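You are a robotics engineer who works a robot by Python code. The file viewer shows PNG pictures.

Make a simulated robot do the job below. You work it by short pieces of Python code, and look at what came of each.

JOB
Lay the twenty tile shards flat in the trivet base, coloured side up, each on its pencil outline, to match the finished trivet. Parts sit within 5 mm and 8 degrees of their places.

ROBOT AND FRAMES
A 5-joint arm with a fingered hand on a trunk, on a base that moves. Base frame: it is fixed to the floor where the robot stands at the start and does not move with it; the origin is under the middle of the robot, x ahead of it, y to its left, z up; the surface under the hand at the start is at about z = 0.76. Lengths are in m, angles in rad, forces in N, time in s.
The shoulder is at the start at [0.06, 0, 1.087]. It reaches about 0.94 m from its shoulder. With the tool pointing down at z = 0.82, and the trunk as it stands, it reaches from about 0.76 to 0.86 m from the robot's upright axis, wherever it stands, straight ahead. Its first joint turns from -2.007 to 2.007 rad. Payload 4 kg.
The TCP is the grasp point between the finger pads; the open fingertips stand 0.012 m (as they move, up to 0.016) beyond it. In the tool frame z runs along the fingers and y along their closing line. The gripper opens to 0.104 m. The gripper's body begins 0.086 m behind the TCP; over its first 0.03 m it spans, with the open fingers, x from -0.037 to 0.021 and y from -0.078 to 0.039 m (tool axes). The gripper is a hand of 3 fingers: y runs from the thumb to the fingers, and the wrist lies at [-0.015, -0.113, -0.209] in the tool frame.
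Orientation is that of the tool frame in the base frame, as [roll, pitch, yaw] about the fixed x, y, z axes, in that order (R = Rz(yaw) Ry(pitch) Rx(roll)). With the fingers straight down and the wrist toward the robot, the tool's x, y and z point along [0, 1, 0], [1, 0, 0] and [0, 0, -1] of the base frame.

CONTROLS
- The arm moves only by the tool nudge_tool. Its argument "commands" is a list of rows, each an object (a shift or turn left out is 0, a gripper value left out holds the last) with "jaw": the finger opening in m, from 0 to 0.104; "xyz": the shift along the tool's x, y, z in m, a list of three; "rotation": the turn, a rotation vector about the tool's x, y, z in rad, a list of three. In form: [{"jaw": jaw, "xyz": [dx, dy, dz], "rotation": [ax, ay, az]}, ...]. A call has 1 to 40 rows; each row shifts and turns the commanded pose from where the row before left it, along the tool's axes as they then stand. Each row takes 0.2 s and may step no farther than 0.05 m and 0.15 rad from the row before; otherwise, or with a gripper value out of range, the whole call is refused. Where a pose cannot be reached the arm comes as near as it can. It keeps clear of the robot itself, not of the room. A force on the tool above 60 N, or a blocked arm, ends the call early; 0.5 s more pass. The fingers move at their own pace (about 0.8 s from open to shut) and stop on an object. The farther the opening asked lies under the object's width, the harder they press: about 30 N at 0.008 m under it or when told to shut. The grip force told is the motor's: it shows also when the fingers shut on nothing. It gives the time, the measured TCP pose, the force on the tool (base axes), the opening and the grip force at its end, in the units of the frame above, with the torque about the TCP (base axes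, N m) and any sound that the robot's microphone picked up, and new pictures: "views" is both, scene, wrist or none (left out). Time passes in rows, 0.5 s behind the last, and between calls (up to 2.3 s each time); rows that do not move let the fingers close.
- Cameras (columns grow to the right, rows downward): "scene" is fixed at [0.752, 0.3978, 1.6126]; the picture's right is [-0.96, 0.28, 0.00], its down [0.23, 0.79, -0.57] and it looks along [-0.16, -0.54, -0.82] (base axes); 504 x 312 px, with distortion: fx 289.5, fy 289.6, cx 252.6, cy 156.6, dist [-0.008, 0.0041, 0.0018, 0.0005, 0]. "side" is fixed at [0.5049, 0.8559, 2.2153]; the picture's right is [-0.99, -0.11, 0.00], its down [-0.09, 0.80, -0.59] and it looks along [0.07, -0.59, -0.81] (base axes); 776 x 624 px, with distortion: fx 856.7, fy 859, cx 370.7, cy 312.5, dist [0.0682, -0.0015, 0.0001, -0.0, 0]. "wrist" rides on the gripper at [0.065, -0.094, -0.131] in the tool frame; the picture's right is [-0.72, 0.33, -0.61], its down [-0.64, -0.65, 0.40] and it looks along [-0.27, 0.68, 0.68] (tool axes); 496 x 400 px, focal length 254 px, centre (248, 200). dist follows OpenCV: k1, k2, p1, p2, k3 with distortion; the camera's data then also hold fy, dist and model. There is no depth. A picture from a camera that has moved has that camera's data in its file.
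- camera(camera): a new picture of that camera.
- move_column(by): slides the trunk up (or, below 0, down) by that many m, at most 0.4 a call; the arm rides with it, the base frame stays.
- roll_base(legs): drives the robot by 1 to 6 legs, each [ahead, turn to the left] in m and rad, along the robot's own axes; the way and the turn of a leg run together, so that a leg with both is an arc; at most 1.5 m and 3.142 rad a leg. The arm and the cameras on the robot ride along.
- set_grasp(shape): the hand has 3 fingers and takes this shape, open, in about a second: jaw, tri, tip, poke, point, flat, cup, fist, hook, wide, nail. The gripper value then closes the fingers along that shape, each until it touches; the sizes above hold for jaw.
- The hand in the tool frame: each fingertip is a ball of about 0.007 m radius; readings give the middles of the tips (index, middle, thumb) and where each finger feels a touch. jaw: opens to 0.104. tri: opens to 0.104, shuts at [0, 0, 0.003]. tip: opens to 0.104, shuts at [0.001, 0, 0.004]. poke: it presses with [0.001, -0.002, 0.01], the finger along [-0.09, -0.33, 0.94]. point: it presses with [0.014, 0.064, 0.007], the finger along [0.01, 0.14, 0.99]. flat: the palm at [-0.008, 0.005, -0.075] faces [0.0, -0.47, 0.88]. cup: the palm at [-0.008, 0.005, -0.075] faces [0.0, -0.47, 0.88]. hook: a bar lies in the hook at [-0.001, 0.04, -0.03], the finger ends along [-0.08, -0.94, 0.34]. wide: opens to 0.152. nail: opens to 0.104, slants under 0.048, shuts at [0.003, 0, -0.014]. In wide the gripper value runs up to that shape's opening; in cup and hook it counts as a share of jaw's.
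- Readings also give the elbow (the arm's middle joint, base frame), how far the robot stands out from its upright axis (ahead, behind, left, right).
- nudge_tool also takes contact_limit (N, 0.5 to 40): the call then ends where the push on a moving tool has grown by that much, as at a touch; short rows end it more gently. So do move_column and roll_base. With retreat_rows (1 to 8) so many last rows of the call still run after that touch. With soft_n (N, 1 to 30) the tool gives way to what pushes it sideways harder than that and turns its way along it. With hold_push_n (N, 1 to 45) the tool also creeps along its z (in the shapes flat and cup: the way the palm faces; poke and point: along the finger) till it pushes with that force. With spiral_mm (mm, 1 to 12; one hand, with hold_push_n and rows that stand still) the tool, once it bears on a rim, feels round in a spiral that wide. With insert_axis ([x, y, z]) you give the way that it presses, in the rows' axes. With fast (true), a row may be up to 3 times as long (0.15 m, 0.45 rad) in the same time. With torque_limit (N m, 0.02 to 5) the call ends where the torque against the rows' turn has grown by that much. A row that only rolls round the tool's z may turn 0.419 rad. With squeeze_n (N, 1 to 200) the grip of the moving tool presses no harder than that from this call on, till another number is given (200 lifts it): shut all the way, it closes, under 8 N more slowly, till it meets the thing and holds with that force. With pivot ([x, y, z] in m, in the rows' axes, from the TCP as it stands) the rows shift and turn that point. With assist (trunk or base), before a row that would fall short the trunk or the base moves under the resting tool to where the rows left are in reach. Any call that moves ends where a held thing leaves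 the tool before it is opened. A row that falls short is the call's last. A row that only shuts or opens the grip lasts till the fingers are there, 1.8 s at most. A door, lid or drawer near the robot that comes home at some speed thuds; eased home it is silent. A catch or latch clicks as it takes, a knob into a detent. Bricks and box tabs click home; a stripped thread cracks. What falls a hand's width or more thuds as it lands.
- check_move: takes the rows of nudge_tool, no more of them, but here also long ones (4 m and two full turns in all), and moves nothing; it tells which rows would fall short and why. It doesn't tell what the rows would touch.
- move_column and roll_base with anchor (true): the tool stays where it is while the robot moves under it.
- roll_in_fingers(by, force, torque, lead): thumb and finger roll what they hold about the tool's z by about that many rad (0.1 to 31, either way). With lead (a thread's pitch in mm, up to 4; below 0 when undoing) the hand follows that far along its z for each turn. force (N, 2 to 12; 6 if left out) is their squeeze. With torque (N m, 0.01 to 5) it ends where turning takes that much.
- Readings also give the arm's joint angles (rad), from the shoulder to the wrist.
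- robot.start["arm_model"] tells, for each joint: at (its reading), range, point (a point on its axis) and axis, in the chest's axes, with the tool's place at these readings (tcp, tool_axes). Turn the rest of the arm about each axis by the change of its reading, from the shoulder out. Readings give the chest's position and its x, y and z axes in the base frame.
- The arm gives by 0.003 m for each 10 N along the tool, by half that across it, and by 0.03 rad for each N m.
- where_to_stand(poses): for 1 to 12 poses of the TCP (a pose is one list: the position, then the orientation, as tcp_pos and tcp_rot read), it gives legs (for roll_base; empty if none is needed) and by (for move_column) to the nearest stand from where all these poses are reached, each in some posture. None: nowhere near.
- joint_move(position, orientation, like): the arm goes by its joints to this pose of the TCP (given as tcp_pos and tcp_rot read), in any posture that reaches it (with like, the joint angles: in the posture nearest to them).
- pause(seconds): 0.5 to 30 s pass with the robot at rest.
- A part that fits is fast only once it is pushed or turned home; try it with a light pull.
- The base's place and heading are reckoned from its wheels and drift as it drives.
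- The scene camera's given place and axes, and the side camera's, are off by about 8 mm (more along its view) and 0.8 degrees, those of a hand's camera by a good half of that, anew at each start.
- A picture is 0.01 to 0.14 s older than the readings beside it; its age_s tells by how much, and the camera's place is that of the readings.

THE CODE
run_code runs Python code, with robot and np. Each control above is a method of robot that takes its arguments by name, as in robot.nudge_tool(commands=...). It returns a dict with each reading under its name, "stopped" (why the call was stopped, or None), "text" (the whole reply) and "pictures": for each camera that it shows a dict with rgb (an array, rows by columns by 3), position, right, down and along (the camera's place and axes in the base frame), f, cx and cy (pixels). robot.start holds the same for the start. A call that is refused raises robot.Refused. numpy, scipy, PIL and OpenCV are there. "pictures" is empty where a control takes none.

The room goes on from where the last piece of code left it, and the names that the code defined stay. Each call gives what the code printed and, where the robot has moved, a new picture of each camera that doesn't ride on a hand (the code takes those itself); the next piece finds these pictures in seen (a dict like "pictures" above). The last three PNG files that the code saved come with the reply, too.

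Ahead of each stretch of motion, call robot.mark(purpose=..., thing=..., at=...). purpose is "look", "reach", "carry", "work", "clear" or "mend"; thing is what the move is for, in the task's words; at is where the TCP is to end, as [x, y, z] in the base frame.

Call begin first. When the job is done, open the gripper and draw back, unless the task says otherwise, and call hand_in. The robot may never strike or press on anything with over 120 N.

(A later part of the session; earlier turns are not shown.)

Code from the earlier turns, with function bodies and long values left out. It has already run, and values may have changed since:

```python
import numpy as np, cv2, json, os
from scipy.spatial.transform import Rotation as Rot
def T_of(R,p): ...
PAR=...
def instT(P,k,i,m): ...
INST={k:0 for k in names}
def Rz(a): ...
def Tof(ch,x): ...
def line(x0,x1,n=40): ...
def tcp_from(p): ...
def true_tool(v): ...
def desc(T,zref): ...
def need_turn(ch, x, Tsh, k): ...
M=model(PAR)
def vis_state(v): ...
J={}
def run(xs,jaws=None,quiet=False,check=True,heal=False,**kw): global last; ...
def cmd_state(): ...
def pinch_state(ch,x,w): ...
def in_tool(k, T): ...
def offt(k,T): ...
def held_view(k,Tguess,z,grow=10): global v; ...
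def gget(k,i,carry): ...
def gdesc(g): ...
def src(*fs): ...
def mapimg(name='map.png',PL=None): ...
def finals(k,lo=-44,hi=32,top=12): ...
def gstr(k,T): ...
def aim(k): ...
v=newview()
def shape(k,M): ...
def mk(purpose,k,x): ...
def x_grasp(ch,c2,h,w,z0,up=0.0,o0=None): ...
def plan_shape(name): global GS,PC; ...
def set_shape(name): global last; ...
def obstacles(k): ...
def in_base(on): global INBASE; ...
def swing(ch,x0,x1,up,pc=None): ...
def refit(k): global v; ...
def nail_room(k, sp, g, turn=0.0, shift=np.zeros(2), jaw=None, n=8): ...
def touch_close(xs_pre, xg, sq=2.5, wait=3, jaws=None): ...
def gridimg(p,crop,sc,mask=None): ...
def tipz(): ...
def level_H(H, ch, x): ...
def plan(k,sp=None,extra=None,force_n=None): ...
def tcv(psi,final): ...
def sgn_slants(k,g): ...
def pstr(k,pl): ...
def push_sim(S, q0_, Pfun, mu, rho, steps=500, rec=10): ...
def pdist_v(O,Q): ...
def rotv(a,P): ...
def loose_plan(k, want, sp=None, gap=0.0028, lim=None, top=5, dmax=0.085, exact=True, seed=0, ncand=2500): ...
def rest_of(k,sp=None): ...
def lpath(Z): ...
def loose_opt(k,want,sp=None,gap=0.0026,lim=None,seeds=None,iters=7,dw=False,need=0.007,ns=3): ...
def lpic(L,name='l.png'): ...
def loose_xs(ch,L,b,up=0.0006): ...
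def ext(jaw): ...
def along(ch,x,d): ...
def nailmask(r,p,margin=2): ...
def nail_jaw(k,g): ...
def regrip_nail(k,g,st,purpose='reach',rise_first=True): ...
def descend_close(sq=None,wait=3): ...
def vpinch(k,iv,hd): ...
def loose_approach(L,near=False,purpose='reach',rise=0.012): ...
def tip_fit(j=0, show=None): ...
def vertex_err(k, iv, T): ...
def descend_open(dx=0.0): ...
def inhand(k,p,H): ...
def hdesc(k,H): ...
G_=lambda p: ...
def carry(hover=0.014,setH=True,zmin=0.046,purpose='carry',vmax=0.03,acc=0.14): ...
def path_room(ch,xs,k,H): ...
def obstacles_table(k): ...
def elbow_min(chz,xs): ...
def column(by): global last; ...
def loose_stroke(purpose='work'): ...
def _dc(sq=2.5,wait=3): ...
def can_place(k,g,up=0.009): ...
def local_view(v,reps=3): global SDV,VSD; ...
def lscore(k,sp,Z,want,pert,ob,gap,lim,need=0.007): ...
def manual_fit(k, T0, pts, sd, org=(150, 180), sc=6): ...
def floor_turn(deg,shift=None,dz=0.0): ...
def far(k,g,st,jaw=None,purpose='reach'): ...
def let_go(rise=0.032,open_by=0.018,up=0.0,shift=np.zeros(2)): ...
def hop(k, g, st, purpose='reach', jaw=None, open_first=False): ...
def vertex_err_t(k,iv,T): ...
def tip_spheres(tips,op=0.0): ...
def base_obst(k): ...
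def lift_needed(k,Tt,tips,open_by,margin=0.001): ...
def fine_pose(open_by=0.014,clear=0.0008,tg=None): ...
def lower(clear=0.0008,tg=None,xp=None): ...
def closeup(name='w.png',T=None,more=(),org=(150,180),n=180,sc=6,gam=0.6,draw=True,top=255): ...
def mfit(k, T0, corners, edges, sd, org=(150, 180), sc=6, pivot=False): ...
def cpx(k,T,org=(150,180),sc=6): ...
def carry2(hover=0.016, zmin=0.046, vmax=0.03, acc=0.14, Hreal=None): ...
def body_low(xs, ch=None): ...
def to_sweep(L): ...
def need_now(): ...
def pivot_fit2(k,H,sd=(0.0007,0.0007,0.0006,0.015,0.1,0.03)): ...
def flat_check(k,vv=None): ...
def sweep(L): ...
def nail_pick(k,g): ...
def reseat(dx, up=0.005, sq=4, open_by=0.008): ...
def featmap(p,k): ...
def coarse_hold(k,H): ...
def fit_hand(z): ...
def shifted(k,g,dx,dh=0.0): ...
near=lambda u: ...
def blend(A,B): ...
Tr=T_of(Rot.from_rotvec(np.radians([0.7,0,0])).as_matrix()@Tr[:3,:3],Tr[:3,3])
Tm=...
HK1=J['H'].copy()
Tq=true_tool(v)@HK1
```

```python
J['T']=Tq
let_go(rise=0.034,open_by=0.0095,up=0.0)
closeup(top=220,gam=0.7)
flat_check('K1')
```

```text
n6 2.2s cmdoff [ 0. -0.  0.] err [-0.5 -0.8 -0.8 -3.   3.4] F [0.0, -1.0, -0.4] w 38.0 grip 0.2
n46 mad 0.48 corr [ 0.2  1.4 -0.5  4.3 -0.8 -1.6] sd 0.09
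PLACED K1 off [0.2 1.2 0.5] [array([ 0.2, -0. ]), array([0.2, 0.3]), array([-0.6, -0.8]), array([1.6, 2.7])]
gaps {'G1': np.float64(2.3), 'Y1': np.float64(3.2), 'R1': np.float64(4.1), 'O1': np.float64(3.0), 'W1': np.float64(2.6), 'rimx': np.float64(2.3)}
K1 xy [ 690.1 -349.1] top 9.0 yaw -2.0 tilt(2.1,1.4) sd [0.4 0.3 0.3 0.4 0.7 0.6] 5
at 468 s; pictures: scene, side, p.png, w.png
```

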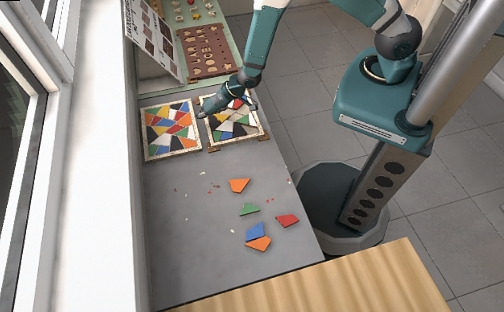

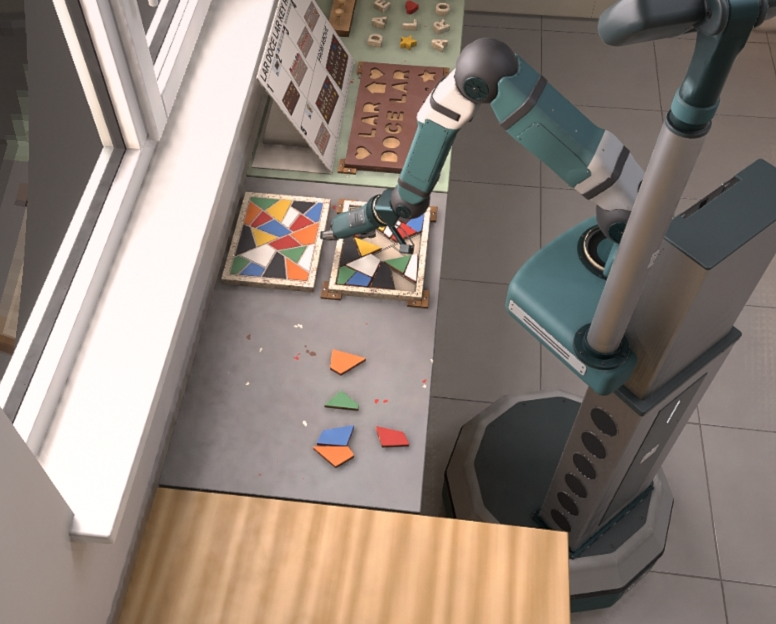

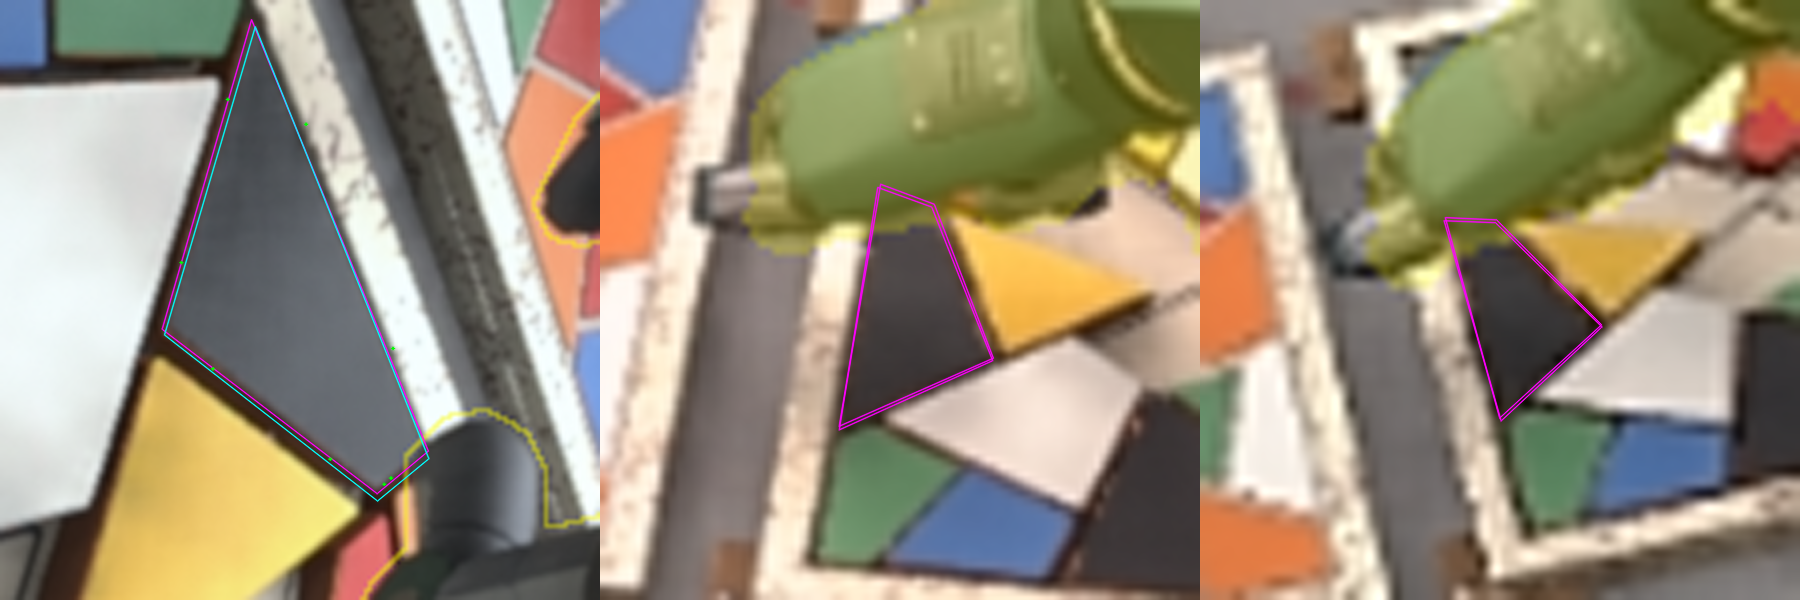

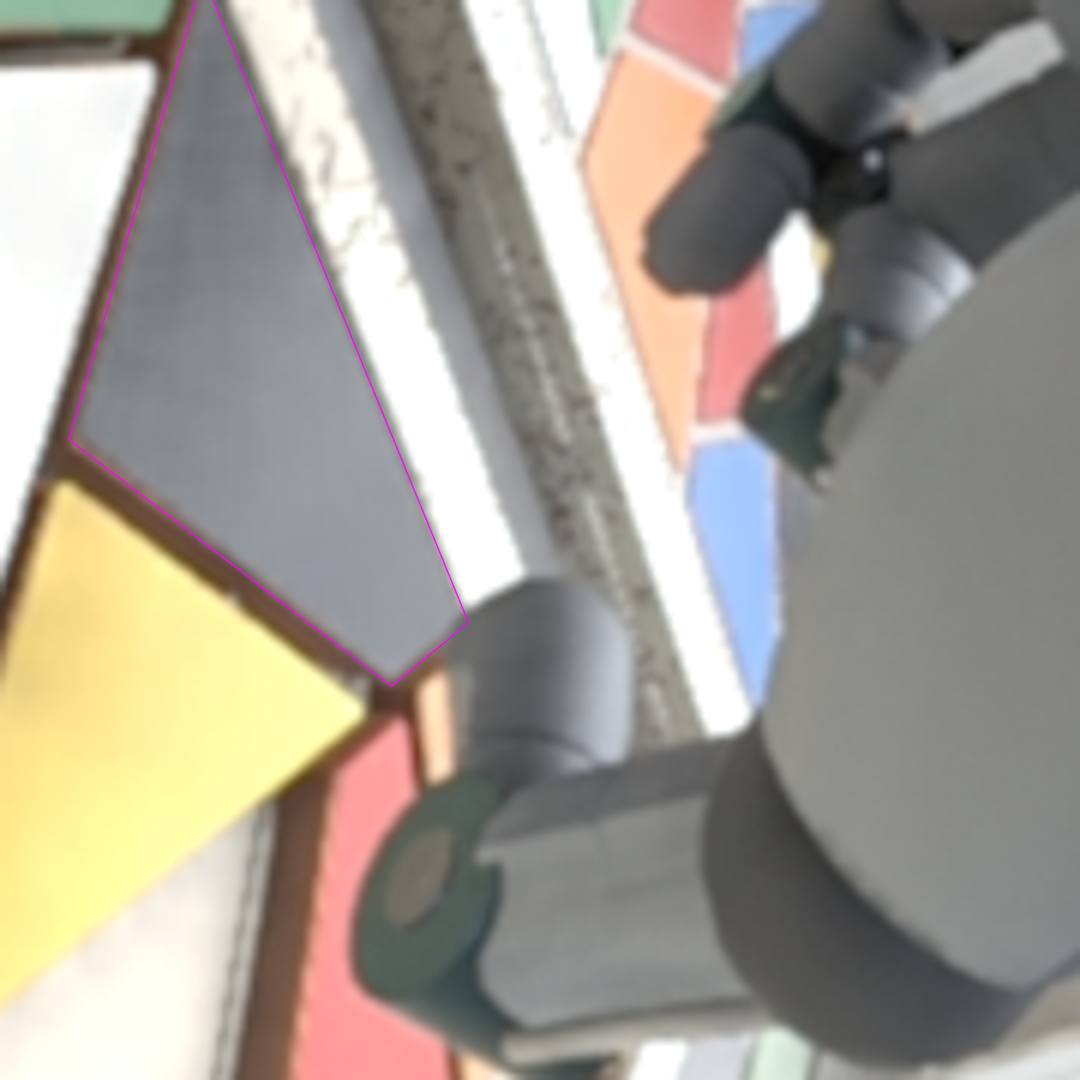

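```python
plan_shape('tip'); print(rest_of('O2')); finals('O2',lo=-48,hi=45)
print(shape('O2',M)*1e3)
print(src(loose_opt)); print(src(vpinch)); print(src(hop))
plan_shape('nail')
```

```text
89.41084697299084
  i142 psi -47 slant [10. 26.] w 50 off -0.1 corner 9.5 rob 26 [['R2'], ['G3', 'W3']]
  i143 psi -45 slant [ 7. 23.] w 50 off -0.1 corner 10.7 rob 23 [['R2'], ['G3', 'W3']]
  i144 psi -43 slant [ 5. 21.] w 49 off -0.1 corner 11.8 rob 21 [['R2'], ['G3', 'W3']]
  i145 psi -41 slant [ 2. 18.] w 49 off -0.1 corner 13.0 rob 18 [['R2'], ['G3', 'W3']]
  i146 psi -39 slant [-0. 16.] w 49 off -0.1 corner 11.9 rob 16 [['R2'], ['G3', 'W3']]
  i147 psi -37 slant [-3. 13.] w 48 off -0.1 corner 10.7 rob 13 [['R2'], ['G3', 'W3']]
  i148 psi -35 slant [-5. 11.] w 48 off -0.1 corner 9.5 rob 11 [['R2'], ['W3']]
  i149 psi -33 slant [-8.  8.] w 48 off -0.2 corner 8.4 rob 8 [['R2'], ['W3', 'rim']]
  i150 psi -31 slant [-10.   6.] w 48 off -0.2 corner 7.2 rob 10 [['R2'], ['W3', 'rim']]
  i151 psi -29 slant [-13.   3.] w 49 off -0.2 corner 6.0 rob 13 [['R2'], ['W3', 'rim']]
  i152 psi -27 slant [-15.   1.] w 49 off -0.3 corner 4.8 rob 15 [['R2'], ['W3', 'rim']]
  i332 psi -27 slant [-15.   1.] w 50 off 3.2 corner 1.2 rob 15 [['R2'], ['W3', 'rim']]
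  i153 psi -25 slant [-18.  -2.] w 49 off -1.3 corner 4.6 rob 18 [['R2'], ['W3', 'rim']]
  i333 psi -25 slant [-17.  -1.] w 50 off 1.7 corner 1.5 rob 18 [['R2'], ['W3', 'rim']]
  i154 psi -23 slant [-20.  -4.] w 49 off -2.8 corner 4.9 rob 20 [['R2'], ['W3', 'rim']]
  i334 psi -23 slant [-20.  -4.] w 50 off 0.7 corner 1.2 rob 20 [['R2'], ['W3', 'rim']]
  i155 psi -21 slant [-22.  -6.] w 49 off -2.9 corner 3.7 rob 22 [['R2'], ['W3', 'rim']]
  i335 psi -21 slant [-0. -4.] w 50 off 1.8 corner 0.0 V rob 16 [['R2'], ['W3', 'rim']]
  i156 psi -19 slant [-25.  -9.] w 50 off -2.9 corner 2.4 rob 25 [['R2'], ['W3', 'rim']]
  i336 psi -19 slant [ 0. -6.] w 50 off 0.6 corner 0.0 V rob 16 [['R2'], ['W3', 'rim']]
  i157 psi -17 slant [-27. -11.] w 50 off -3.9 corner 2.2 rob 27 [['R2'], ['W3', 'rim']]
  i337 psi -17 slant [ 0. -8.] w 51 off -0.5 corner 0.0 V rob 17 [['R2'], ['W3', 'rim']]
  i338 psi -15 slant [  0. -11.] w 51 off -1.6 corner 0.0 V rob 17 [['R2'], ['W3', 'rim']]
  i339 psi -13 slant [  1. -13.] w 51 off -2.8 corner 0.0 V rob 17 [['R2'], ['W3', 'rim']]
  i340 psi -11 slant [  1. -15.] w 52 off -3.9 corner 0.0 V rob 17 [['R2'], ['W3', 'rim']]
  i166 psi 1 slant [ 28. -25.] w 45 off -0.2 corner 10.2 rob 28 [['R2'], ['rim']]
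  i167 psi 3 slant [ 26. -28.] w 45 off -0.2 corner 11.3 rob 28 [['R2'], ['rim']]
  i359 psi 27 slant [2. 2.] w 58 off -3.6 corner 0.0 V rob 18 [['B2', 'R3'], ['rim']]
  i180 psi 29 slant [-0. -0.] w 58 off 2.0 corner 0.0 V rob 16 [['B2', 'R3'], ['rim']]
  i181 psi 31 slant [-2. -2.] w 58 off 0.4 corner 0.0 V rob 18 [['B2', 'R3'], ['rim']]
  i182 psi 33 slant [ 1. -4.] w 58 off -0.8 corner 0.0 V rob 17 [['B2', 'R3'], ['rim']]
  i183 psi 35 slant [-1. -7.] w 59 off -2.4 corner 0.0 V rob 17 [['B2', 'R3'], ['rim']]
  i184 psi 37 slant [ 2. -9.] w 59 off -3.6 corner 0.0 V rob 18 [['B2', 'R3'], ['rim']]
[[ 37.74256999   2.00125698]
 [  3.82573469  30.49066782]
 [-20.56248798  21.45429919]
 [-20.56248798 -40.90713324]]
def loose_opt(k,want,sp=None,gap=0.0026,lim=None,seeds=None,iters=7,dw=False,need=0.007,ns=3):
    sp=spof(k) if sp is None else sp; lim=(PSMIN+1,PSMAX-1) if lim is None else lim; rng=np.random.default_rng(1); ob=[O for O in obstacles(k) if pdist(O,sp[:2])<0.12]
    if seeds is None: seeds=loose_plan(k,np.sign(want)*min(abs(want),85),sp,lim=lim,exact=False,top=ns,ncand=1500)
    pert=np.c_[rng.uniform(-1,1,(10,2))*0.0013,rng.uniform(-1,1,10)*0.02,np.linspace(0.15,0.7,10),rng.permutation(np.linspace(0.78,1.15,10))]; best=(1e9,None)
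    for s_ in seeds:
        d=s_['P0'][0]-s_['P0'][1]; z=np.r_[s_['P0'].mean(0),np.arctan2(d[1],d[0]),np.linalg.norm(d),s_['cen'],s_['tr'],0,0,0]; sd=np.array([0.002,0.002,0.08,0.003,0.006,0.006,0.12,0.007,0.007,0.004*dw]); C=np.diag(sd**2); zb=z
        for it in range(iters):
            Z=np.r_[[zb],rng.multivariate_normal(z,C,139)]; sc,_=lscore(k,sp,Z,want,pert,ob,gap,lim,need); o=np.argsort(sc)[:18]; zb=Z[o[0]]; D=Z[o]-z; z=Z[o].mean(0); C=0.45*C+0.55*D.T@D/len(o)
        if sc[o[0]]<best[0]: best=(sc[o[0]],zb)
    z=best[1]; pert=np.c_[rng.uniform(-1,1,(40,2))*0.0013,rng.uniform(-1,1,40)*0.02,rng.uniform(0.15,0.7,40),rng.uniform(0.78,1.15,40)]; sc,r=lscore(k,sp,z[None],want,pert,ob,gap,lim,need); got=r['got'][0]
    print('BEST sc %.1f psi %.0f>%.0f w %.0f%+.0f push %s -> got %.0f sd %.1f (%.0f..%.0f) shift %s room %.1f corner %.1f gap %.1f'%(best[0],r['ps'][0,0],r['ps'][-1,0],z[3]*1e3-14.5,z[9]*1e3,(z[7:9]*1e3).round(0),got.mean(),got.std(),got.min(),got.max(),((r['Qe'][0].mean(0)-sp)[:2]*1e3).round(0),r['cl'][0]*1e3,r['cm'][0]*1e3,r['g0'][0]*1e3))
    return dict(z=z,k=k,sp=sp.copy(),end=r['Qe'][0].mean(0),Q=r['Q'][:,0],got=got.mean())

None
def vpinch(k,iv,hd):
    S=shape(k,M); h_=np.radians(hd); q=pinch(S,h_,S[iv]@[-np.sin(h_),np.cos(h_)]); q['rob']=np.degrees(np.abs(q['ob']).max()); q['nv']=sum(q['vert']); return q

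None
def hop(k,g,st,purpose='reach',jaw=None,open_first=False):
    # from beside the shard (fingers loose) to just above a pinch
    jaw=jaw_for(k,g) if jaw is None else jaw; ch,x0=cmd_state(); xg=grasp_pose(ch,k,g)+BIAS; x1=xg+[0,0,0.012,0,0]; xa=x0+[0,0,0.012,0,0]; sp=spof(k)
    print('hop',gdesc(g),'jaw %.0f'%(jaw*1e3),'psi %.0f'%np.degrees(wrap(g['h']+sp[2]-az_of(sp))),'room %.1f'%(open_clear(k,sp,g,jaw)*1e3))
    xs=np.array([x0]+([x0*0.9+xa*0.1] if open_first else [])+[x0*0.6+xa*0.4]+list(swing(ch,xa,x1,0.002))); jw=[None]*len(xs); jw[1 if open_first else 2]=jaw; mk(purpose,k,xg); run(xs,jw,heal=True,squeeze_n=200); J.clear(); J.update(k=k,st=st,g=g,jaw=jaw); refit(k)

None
at 468 s; pictures: none, as the robot has not moved
```

```python
plan_shape('tip'); LGOAL=None
LL=loose_opt('O2',90,ns=4,iters=8,need=0.009,lim=(-46,45)); lpic(LL)
ch,x0=cmd_state(); print(body_low(loose_xs(ch,LL,np.zeros(5))))
plan_shape('nail')
```

```text
sc 7.3 psi0 -39 hand turn 84 w 54 -> got 86 (85..88) shift [24. 15.] room 26.9 corner 3.8
  sc 7.8 psi0 -40 hand turn 85 w 50 -> got 87 (86..89) shift [24. 19.] room 23.9 corner 4.0
  sc 7.9 psi0 -40 hand turn 85 w 50 -> got 87 (86..89) shift [25. 18.] room 25.7 corner 3.9
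  sc 8.0 psi0 -39 hand turn 84 w 54 -> got 85 (83..87) shift [20. 20.] room 20.2 corner 3.8
BEST sc 7.5 psi -43>43 w 52+0 push [-5.  1.] -> got 90 sd 1.0 (88..93) shift [24. 21.] room 21.7 corner 4.5 gap 2.7
(np.float64(15.1), array([ 0.641, -0.118,  0.793]))
at 468 s; pictures: scene, side, l.png
```

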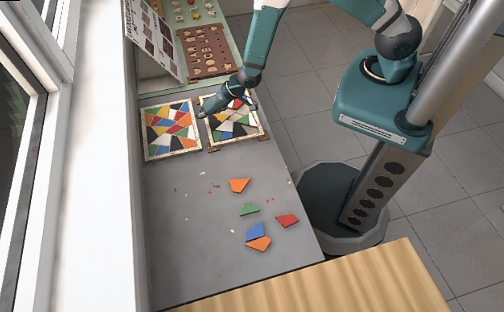

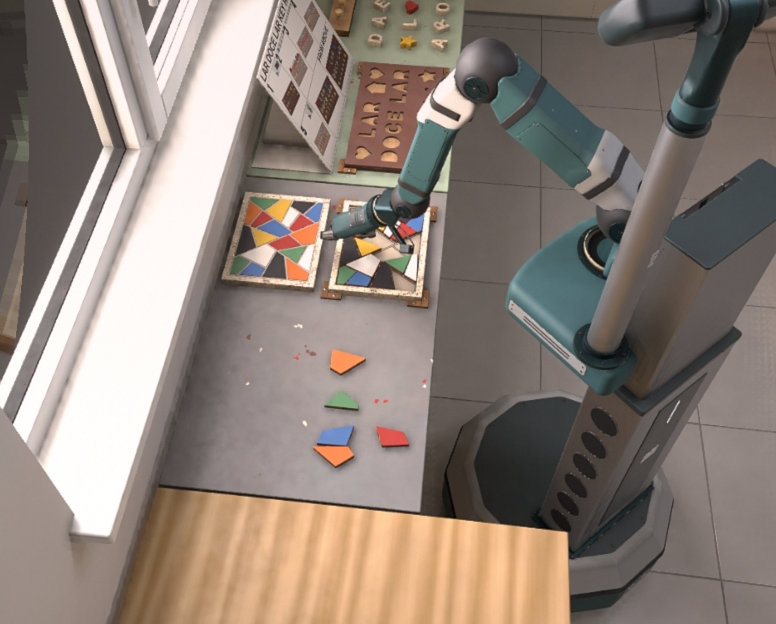

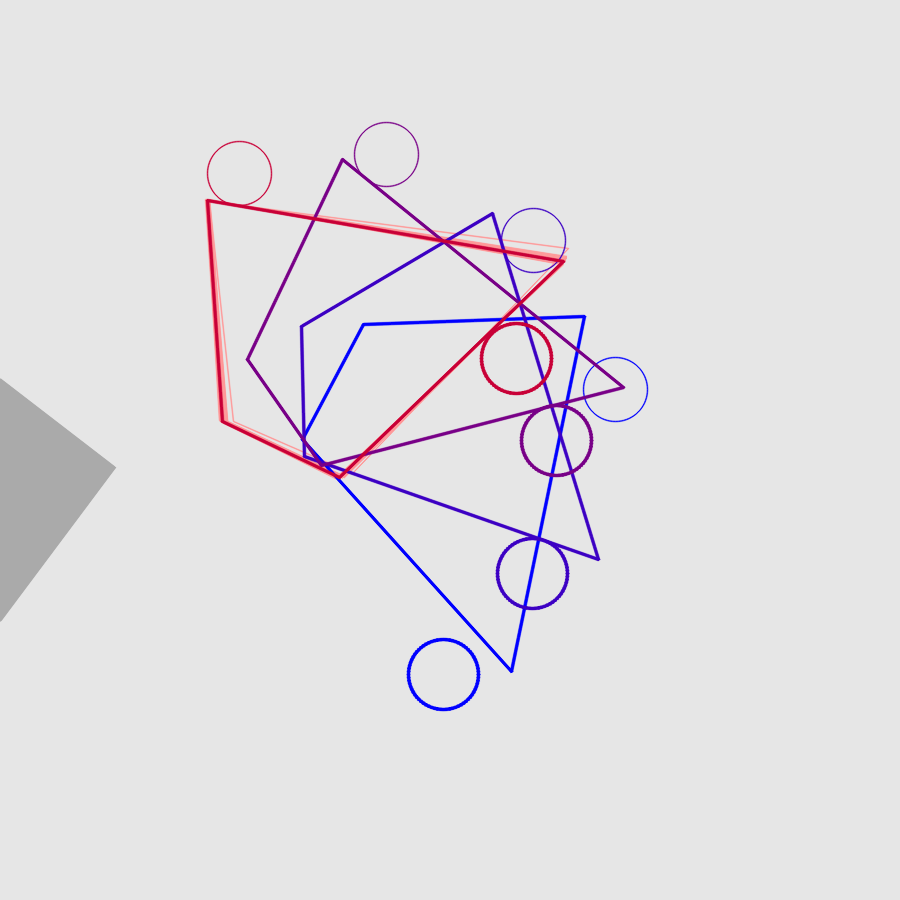

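```python
to_sweep(LL)
closeup(top=255,gam=0.8)
```

```text
shape tip 0.9s w 96 None
  n13 3.1s cmdoff [ 0. -0.  0.] err [ 1.7  1.2 -0.5  4.9 -1.1] F [-0.4, -0.4, 0.2] w 52.1 grip 0.1
n27 mad 0.22 corr [ 0.7 -0.5 -0.5 -0.8 -1.7  1.6] sd 0.36 cmd-seen [ 0.3 -0.5  1.1 -4.8  0.2] shard moved [ 0.2 -0.6  0.1] [array([0., 0.]), array([0.1, 0.3]), array([0. , 0.1]), array([0.2, 0.3])]
at 472 s; pictures: scene, side, w.png
```

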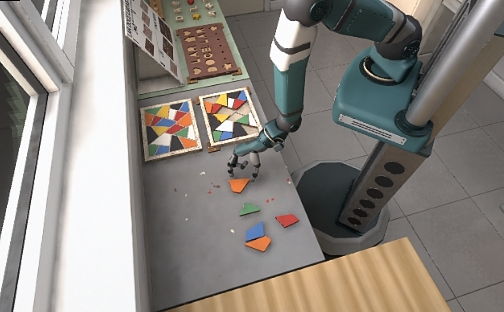

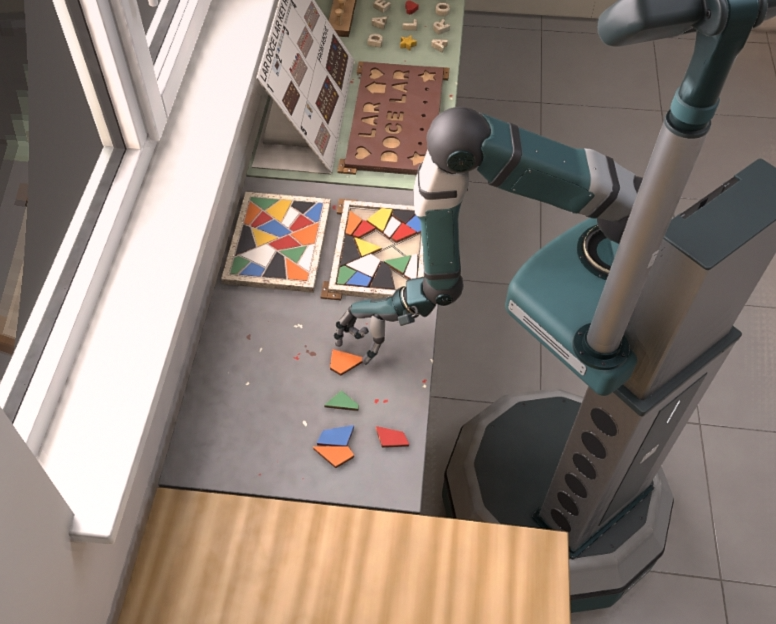

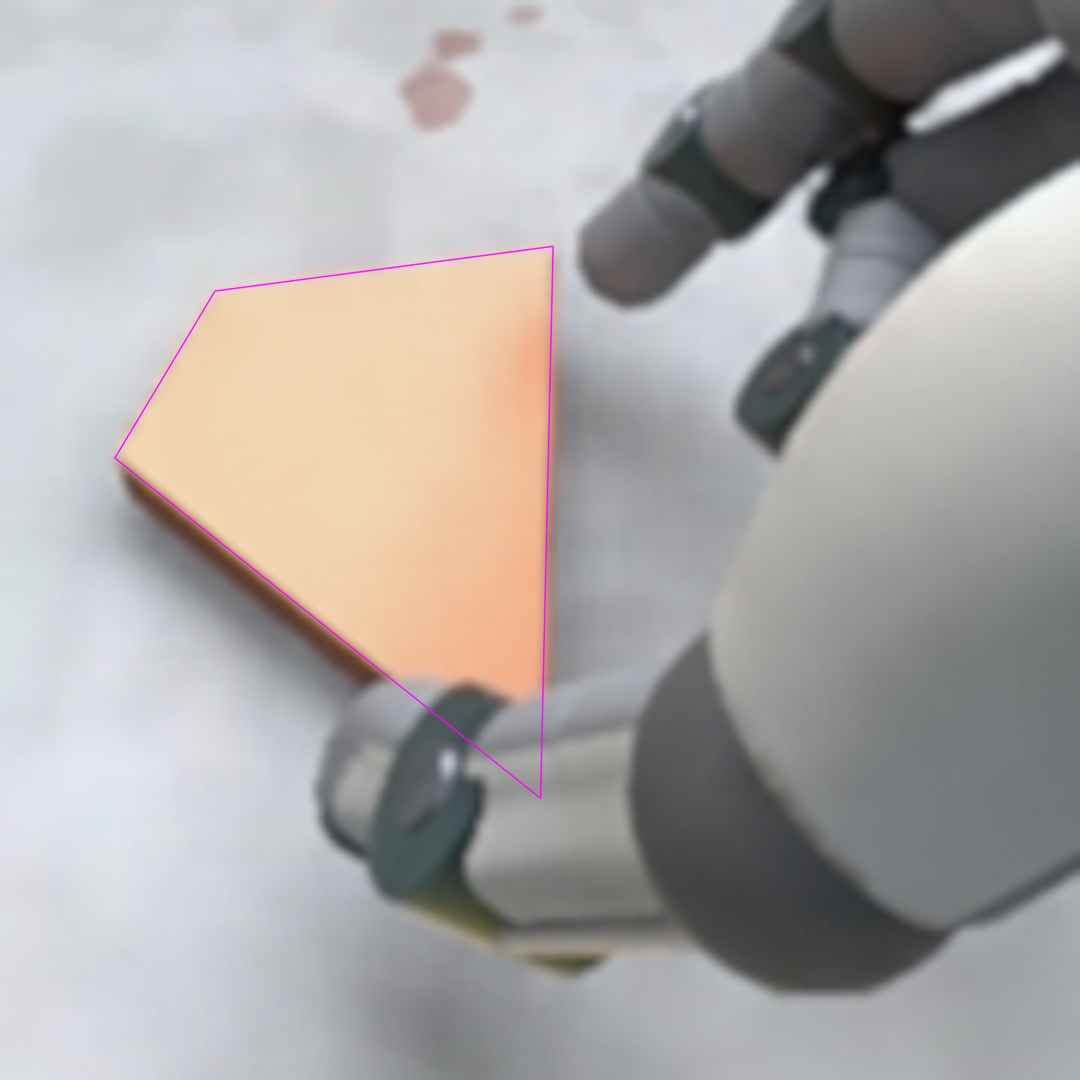

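```python
loose_stroke()
closeup(top=255,gam=0.8)
```

```text
n21 4.6s cmdoff [ 0.  0. -0.] err [ 0.5 -0.3  0.2 -2.5  1. ] F [-0.4, -0.6, 0.8] w 52.1 grip 0.2
n9 mad 0.08 corr [-0.1  1.3  0.1 -0.8  2.3 -1. ] sd 0.34 balls [ 9.4 10.3] cmd-seen [0.  1.8 0.2 4.4 4.3]
expect xy [687.9 -50.9] top 8.0 yaw 43.9 tilt(0.0,0.0)
found  xy [688.1 -48.5] top 8.0 yaw 41.1 tilt(-0.0,0.0) [array([-0.1,  0.2]), array([0.2, 0. ]), array([-0. ,  0.2]), array([0.5, 0.4])]
rest 2.2
at 476 s; pictures: scene, side, w.png
```

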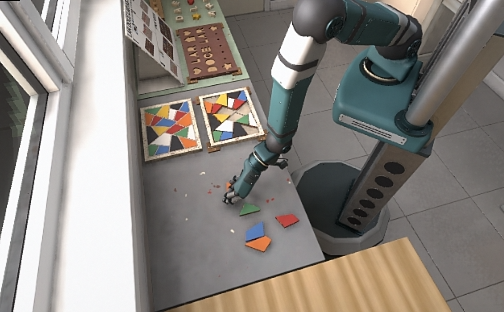

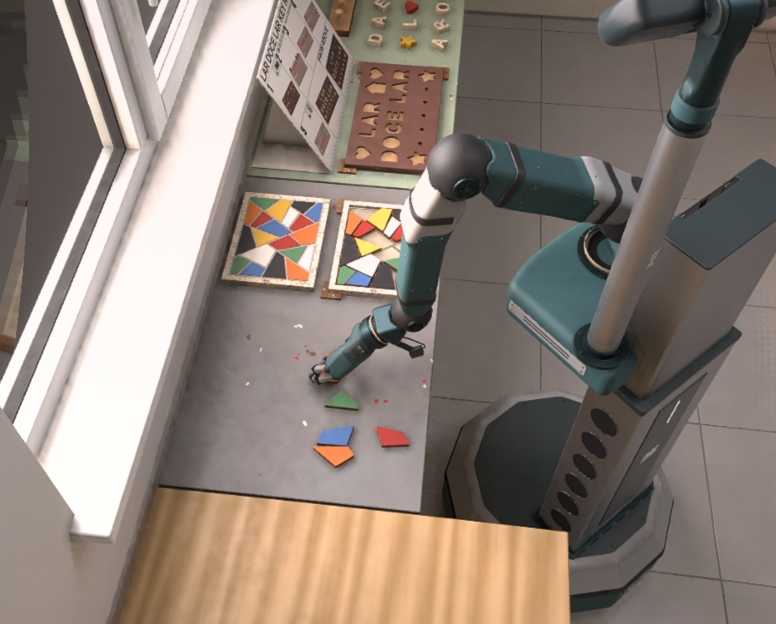

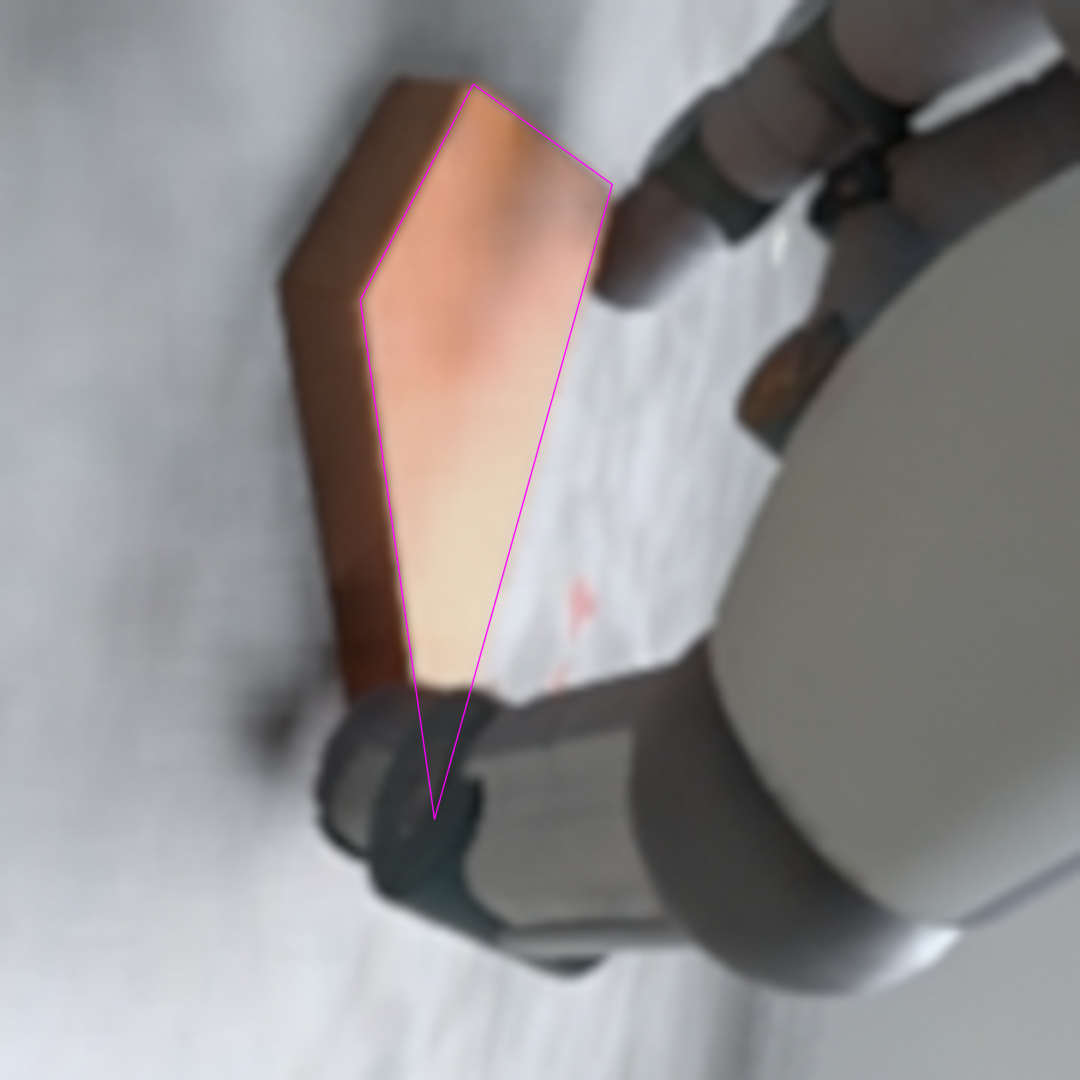

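```python
gO=shifted('O2',gget('O2',149,True),-0.0004); print(gdesc(gO),np.degrees(gO['h']))
hop('O2',gO,dict(a=0,b=rest_of('O2'),final=True))
closeup(top=255,gam=0.8)
```

```text
slant [ 8. -8.] w 48 off -0.2 corner 8.0 298.0
hop slant [ 8. -8.] w 48 off -0.2 corner 8.0 jaw 53 psi -36 room 23.0
  n16 3.9s cmdoff [ 1. -0.  0.] err [-0.8  1.2  0.2  0.5 -1.5] F [0.7, 0.0, 0.0] w 52.8 grip 0.1
n10 mad 0.27 corr [-0.1 -1.6 -0.4 -5.9  2.7 -0.7] sd 0.54 cmd-seen [ 0.2 -0.5  0.2 -4.6  3.4] shard moved [-0.4  0.2 -0. ] [array([-0., -0.]), array([0.3, 0.1]), array([0.1, 0.1])]
at 480 s; pictures: scene, side, w.png
```

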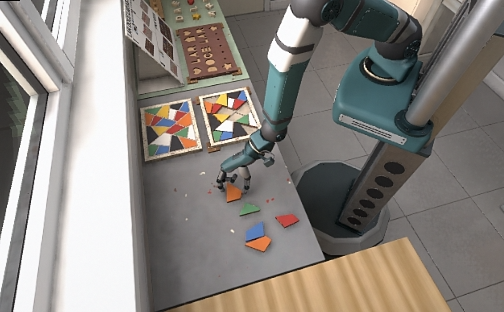

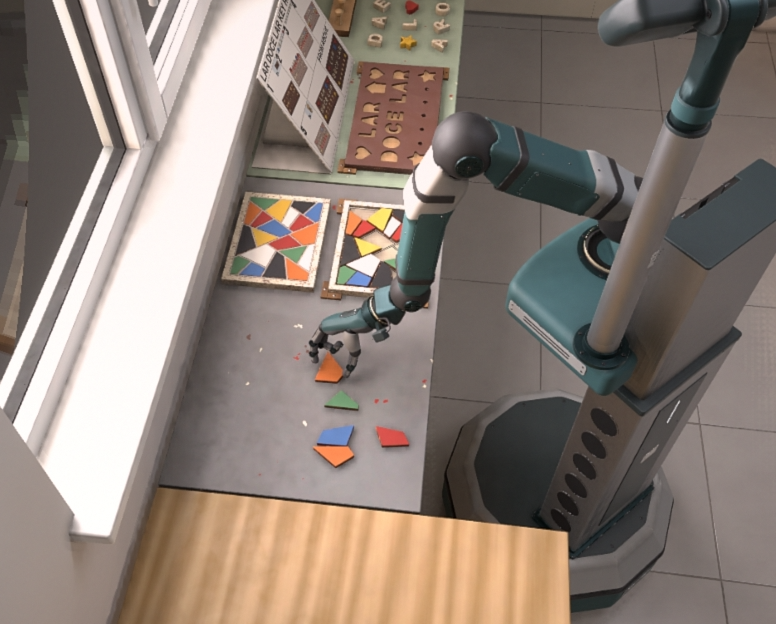

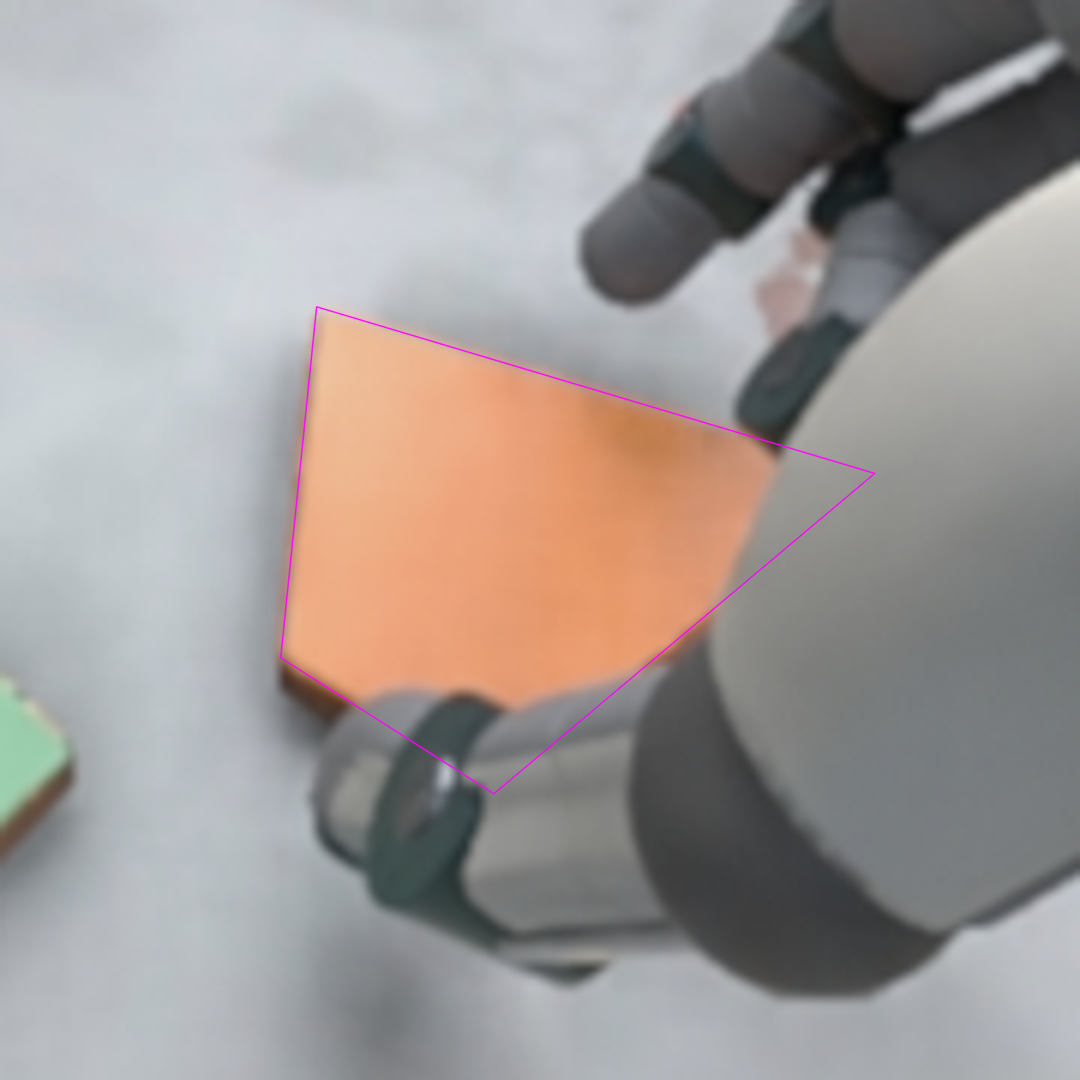

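```python
descend_close()
closeup(top=255,gam=0.8)
print('need',need_now())
```

```text
n10 3.0s cmdoff [ 0.  0. -0.] err [-0.1 -0.   1.8  1.7 -2.9] F [0.1, 1.4, 1.2] w 44.7 grip 2.7
   >> mean force: [0.33, 0.05, 1.92]
   >> touch: [[-0.0013, 0.0238, 0.004], -, [-0.0022, -0.0276, 0.0071]]
   >> a touch in row 6; it went on from row 7
n8 mad 0.18 corr [ 1.7 -0.8 -1.5 -2.9 -4.5  0.7] sd 0.52 cmd-plan [-0.1 -0.1 -0.7  0.3 -0.5] cmd-seen [ 0.5 -0.1 -0.7 -3.6  1.7] balls [8.3 9.6]
was xy [687.7 -48.3] top 8.0 yaw 41.1 tilt(0.0,0.0)
now xy [688.6 -49.6] top 8.0 yaw 40.8 tilt(-0.0,0.0) [array([-0. , -0.1]), array([0.4, 0. ]), array([0.1, 0.4])] slant [ 8. -8.] off 0.6 w 48.2
need 3.0362514006238124
at 483 s; pictures: scene, side, w.png
```

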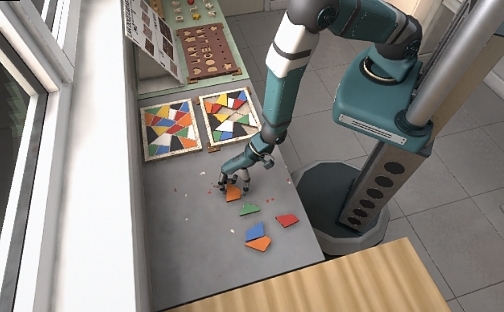

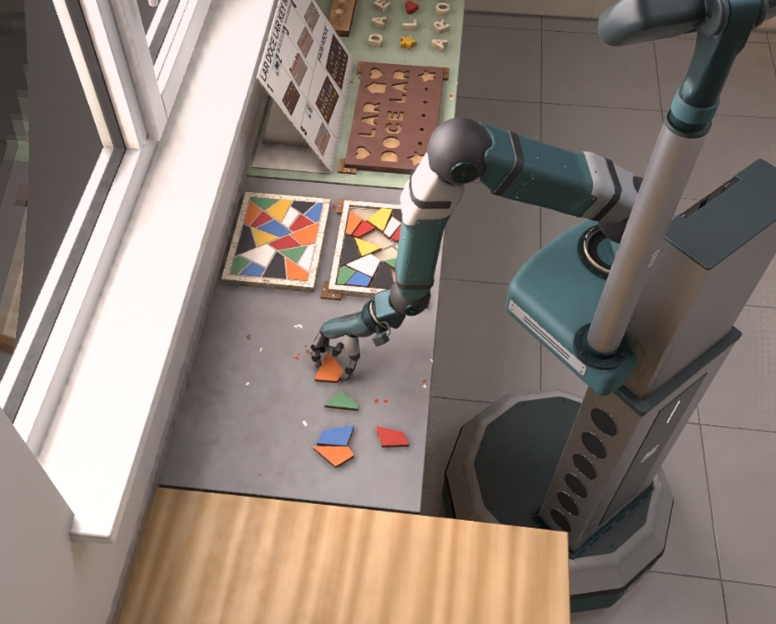

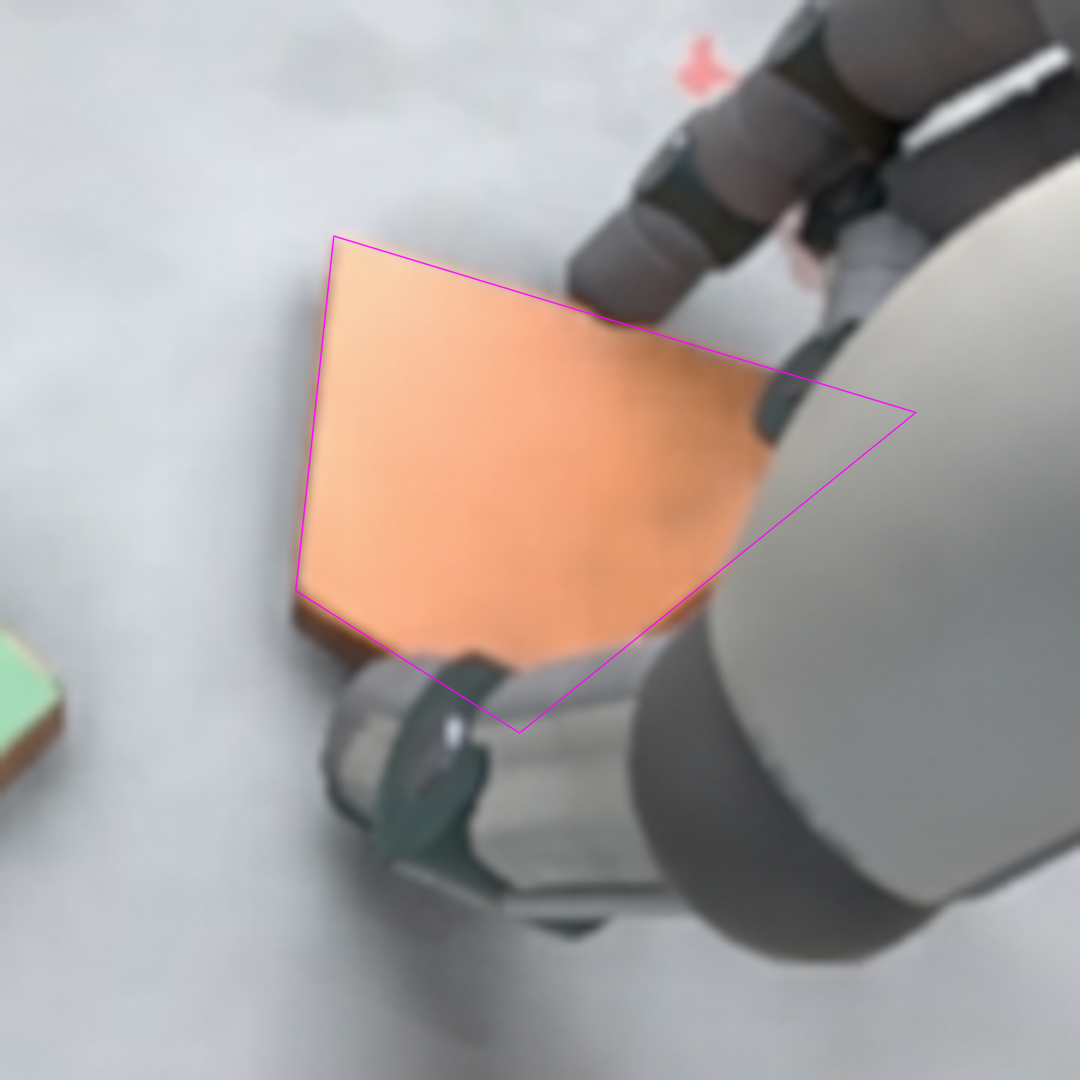

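```python
def turn_lift(dz=0.0045):
    k=J['k']; ch,x0=cmd_state(); xv=vis_state(v)[1]; J['H']=np.linalg.inv(true_tool(v))@J['T']; dn=need_turn(ch,xv,J['T'],k); w=J['g'].get('wb',J['g']['w']); pre=[x0]
    if abs(dn)>np.radians(1.0):
        cA,h0=pinch_state(ch,x0,w); xa=x_grasp(ch,cA[:2],h0,w,M['zt']); d=x_grasp(ch,cA[:2],h0+dn,w,M['zt'])-xa; n=max(1,int(np.ceil(np.abs(d[3:]).max()/0.07)))
        pre=list(line(x0,x0+d,n+1)); cv_,_=pinch_state(ch,xv,w); Ts=T_of(Rz(dn),cv_-Rz(dn)@cv_)@J['T']; J['H']=np.linalg.inv(Tof(ch,xv+d))@Ts
    pre+=[pre[-1]+[0,0,0.4*dz,0,0],pre[-1]+[0,0,dz,0,0]]; mk('carry',k,pre[-1]); run(np.array(pre))
    held_view(k,tcp_from(robot.camera(camera='wrist')['pictures']['wrist'])@J['H'],M['zt']); fit_hand(M['zt']); print(in_tool(k,J['T']))
turn_lift(0.005)
closeup(top=255,gam=0.8)
```

```text
n4 1.1s cmdoff [ 0.  0. -0.] err [ 1.  -0.  -0.9 -0.1 -1.7] F [-0.7, 0.7, -1.2] w 44.5 grip 2.9
   >> touch: [[-0.0004, 0.0246, 0.0041], -, [-0.0021, -0.0249, 0.005]]
coarse swing -6 twist 0.0
rigid xy [689.1 -49.2] top 12.1 yaw 44.0 tilt(0.1,-0.2)
fit   xy [688.7 -49.7] top 12.0 yaw 44.5 tilt(-0.9,3.5) [(0, [-0.1, -0.1]), (0, [0.2, -0.1]), (0, [-0.0, 0.3]), (1, [0.2, 0.1]), (1, [0.0, 0.0]), (1, [-0.3, -0.2]), (2, [0.0, 0.1]), (2, [0.1, -0.0]), (2, [-0.2, -0.1])] low 2.1
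off target [132.2 334.8  44.5]
slant [ 9. -7.] off 1.2 w 48.0
at 484 s; pictures: scene, side, w.png
```

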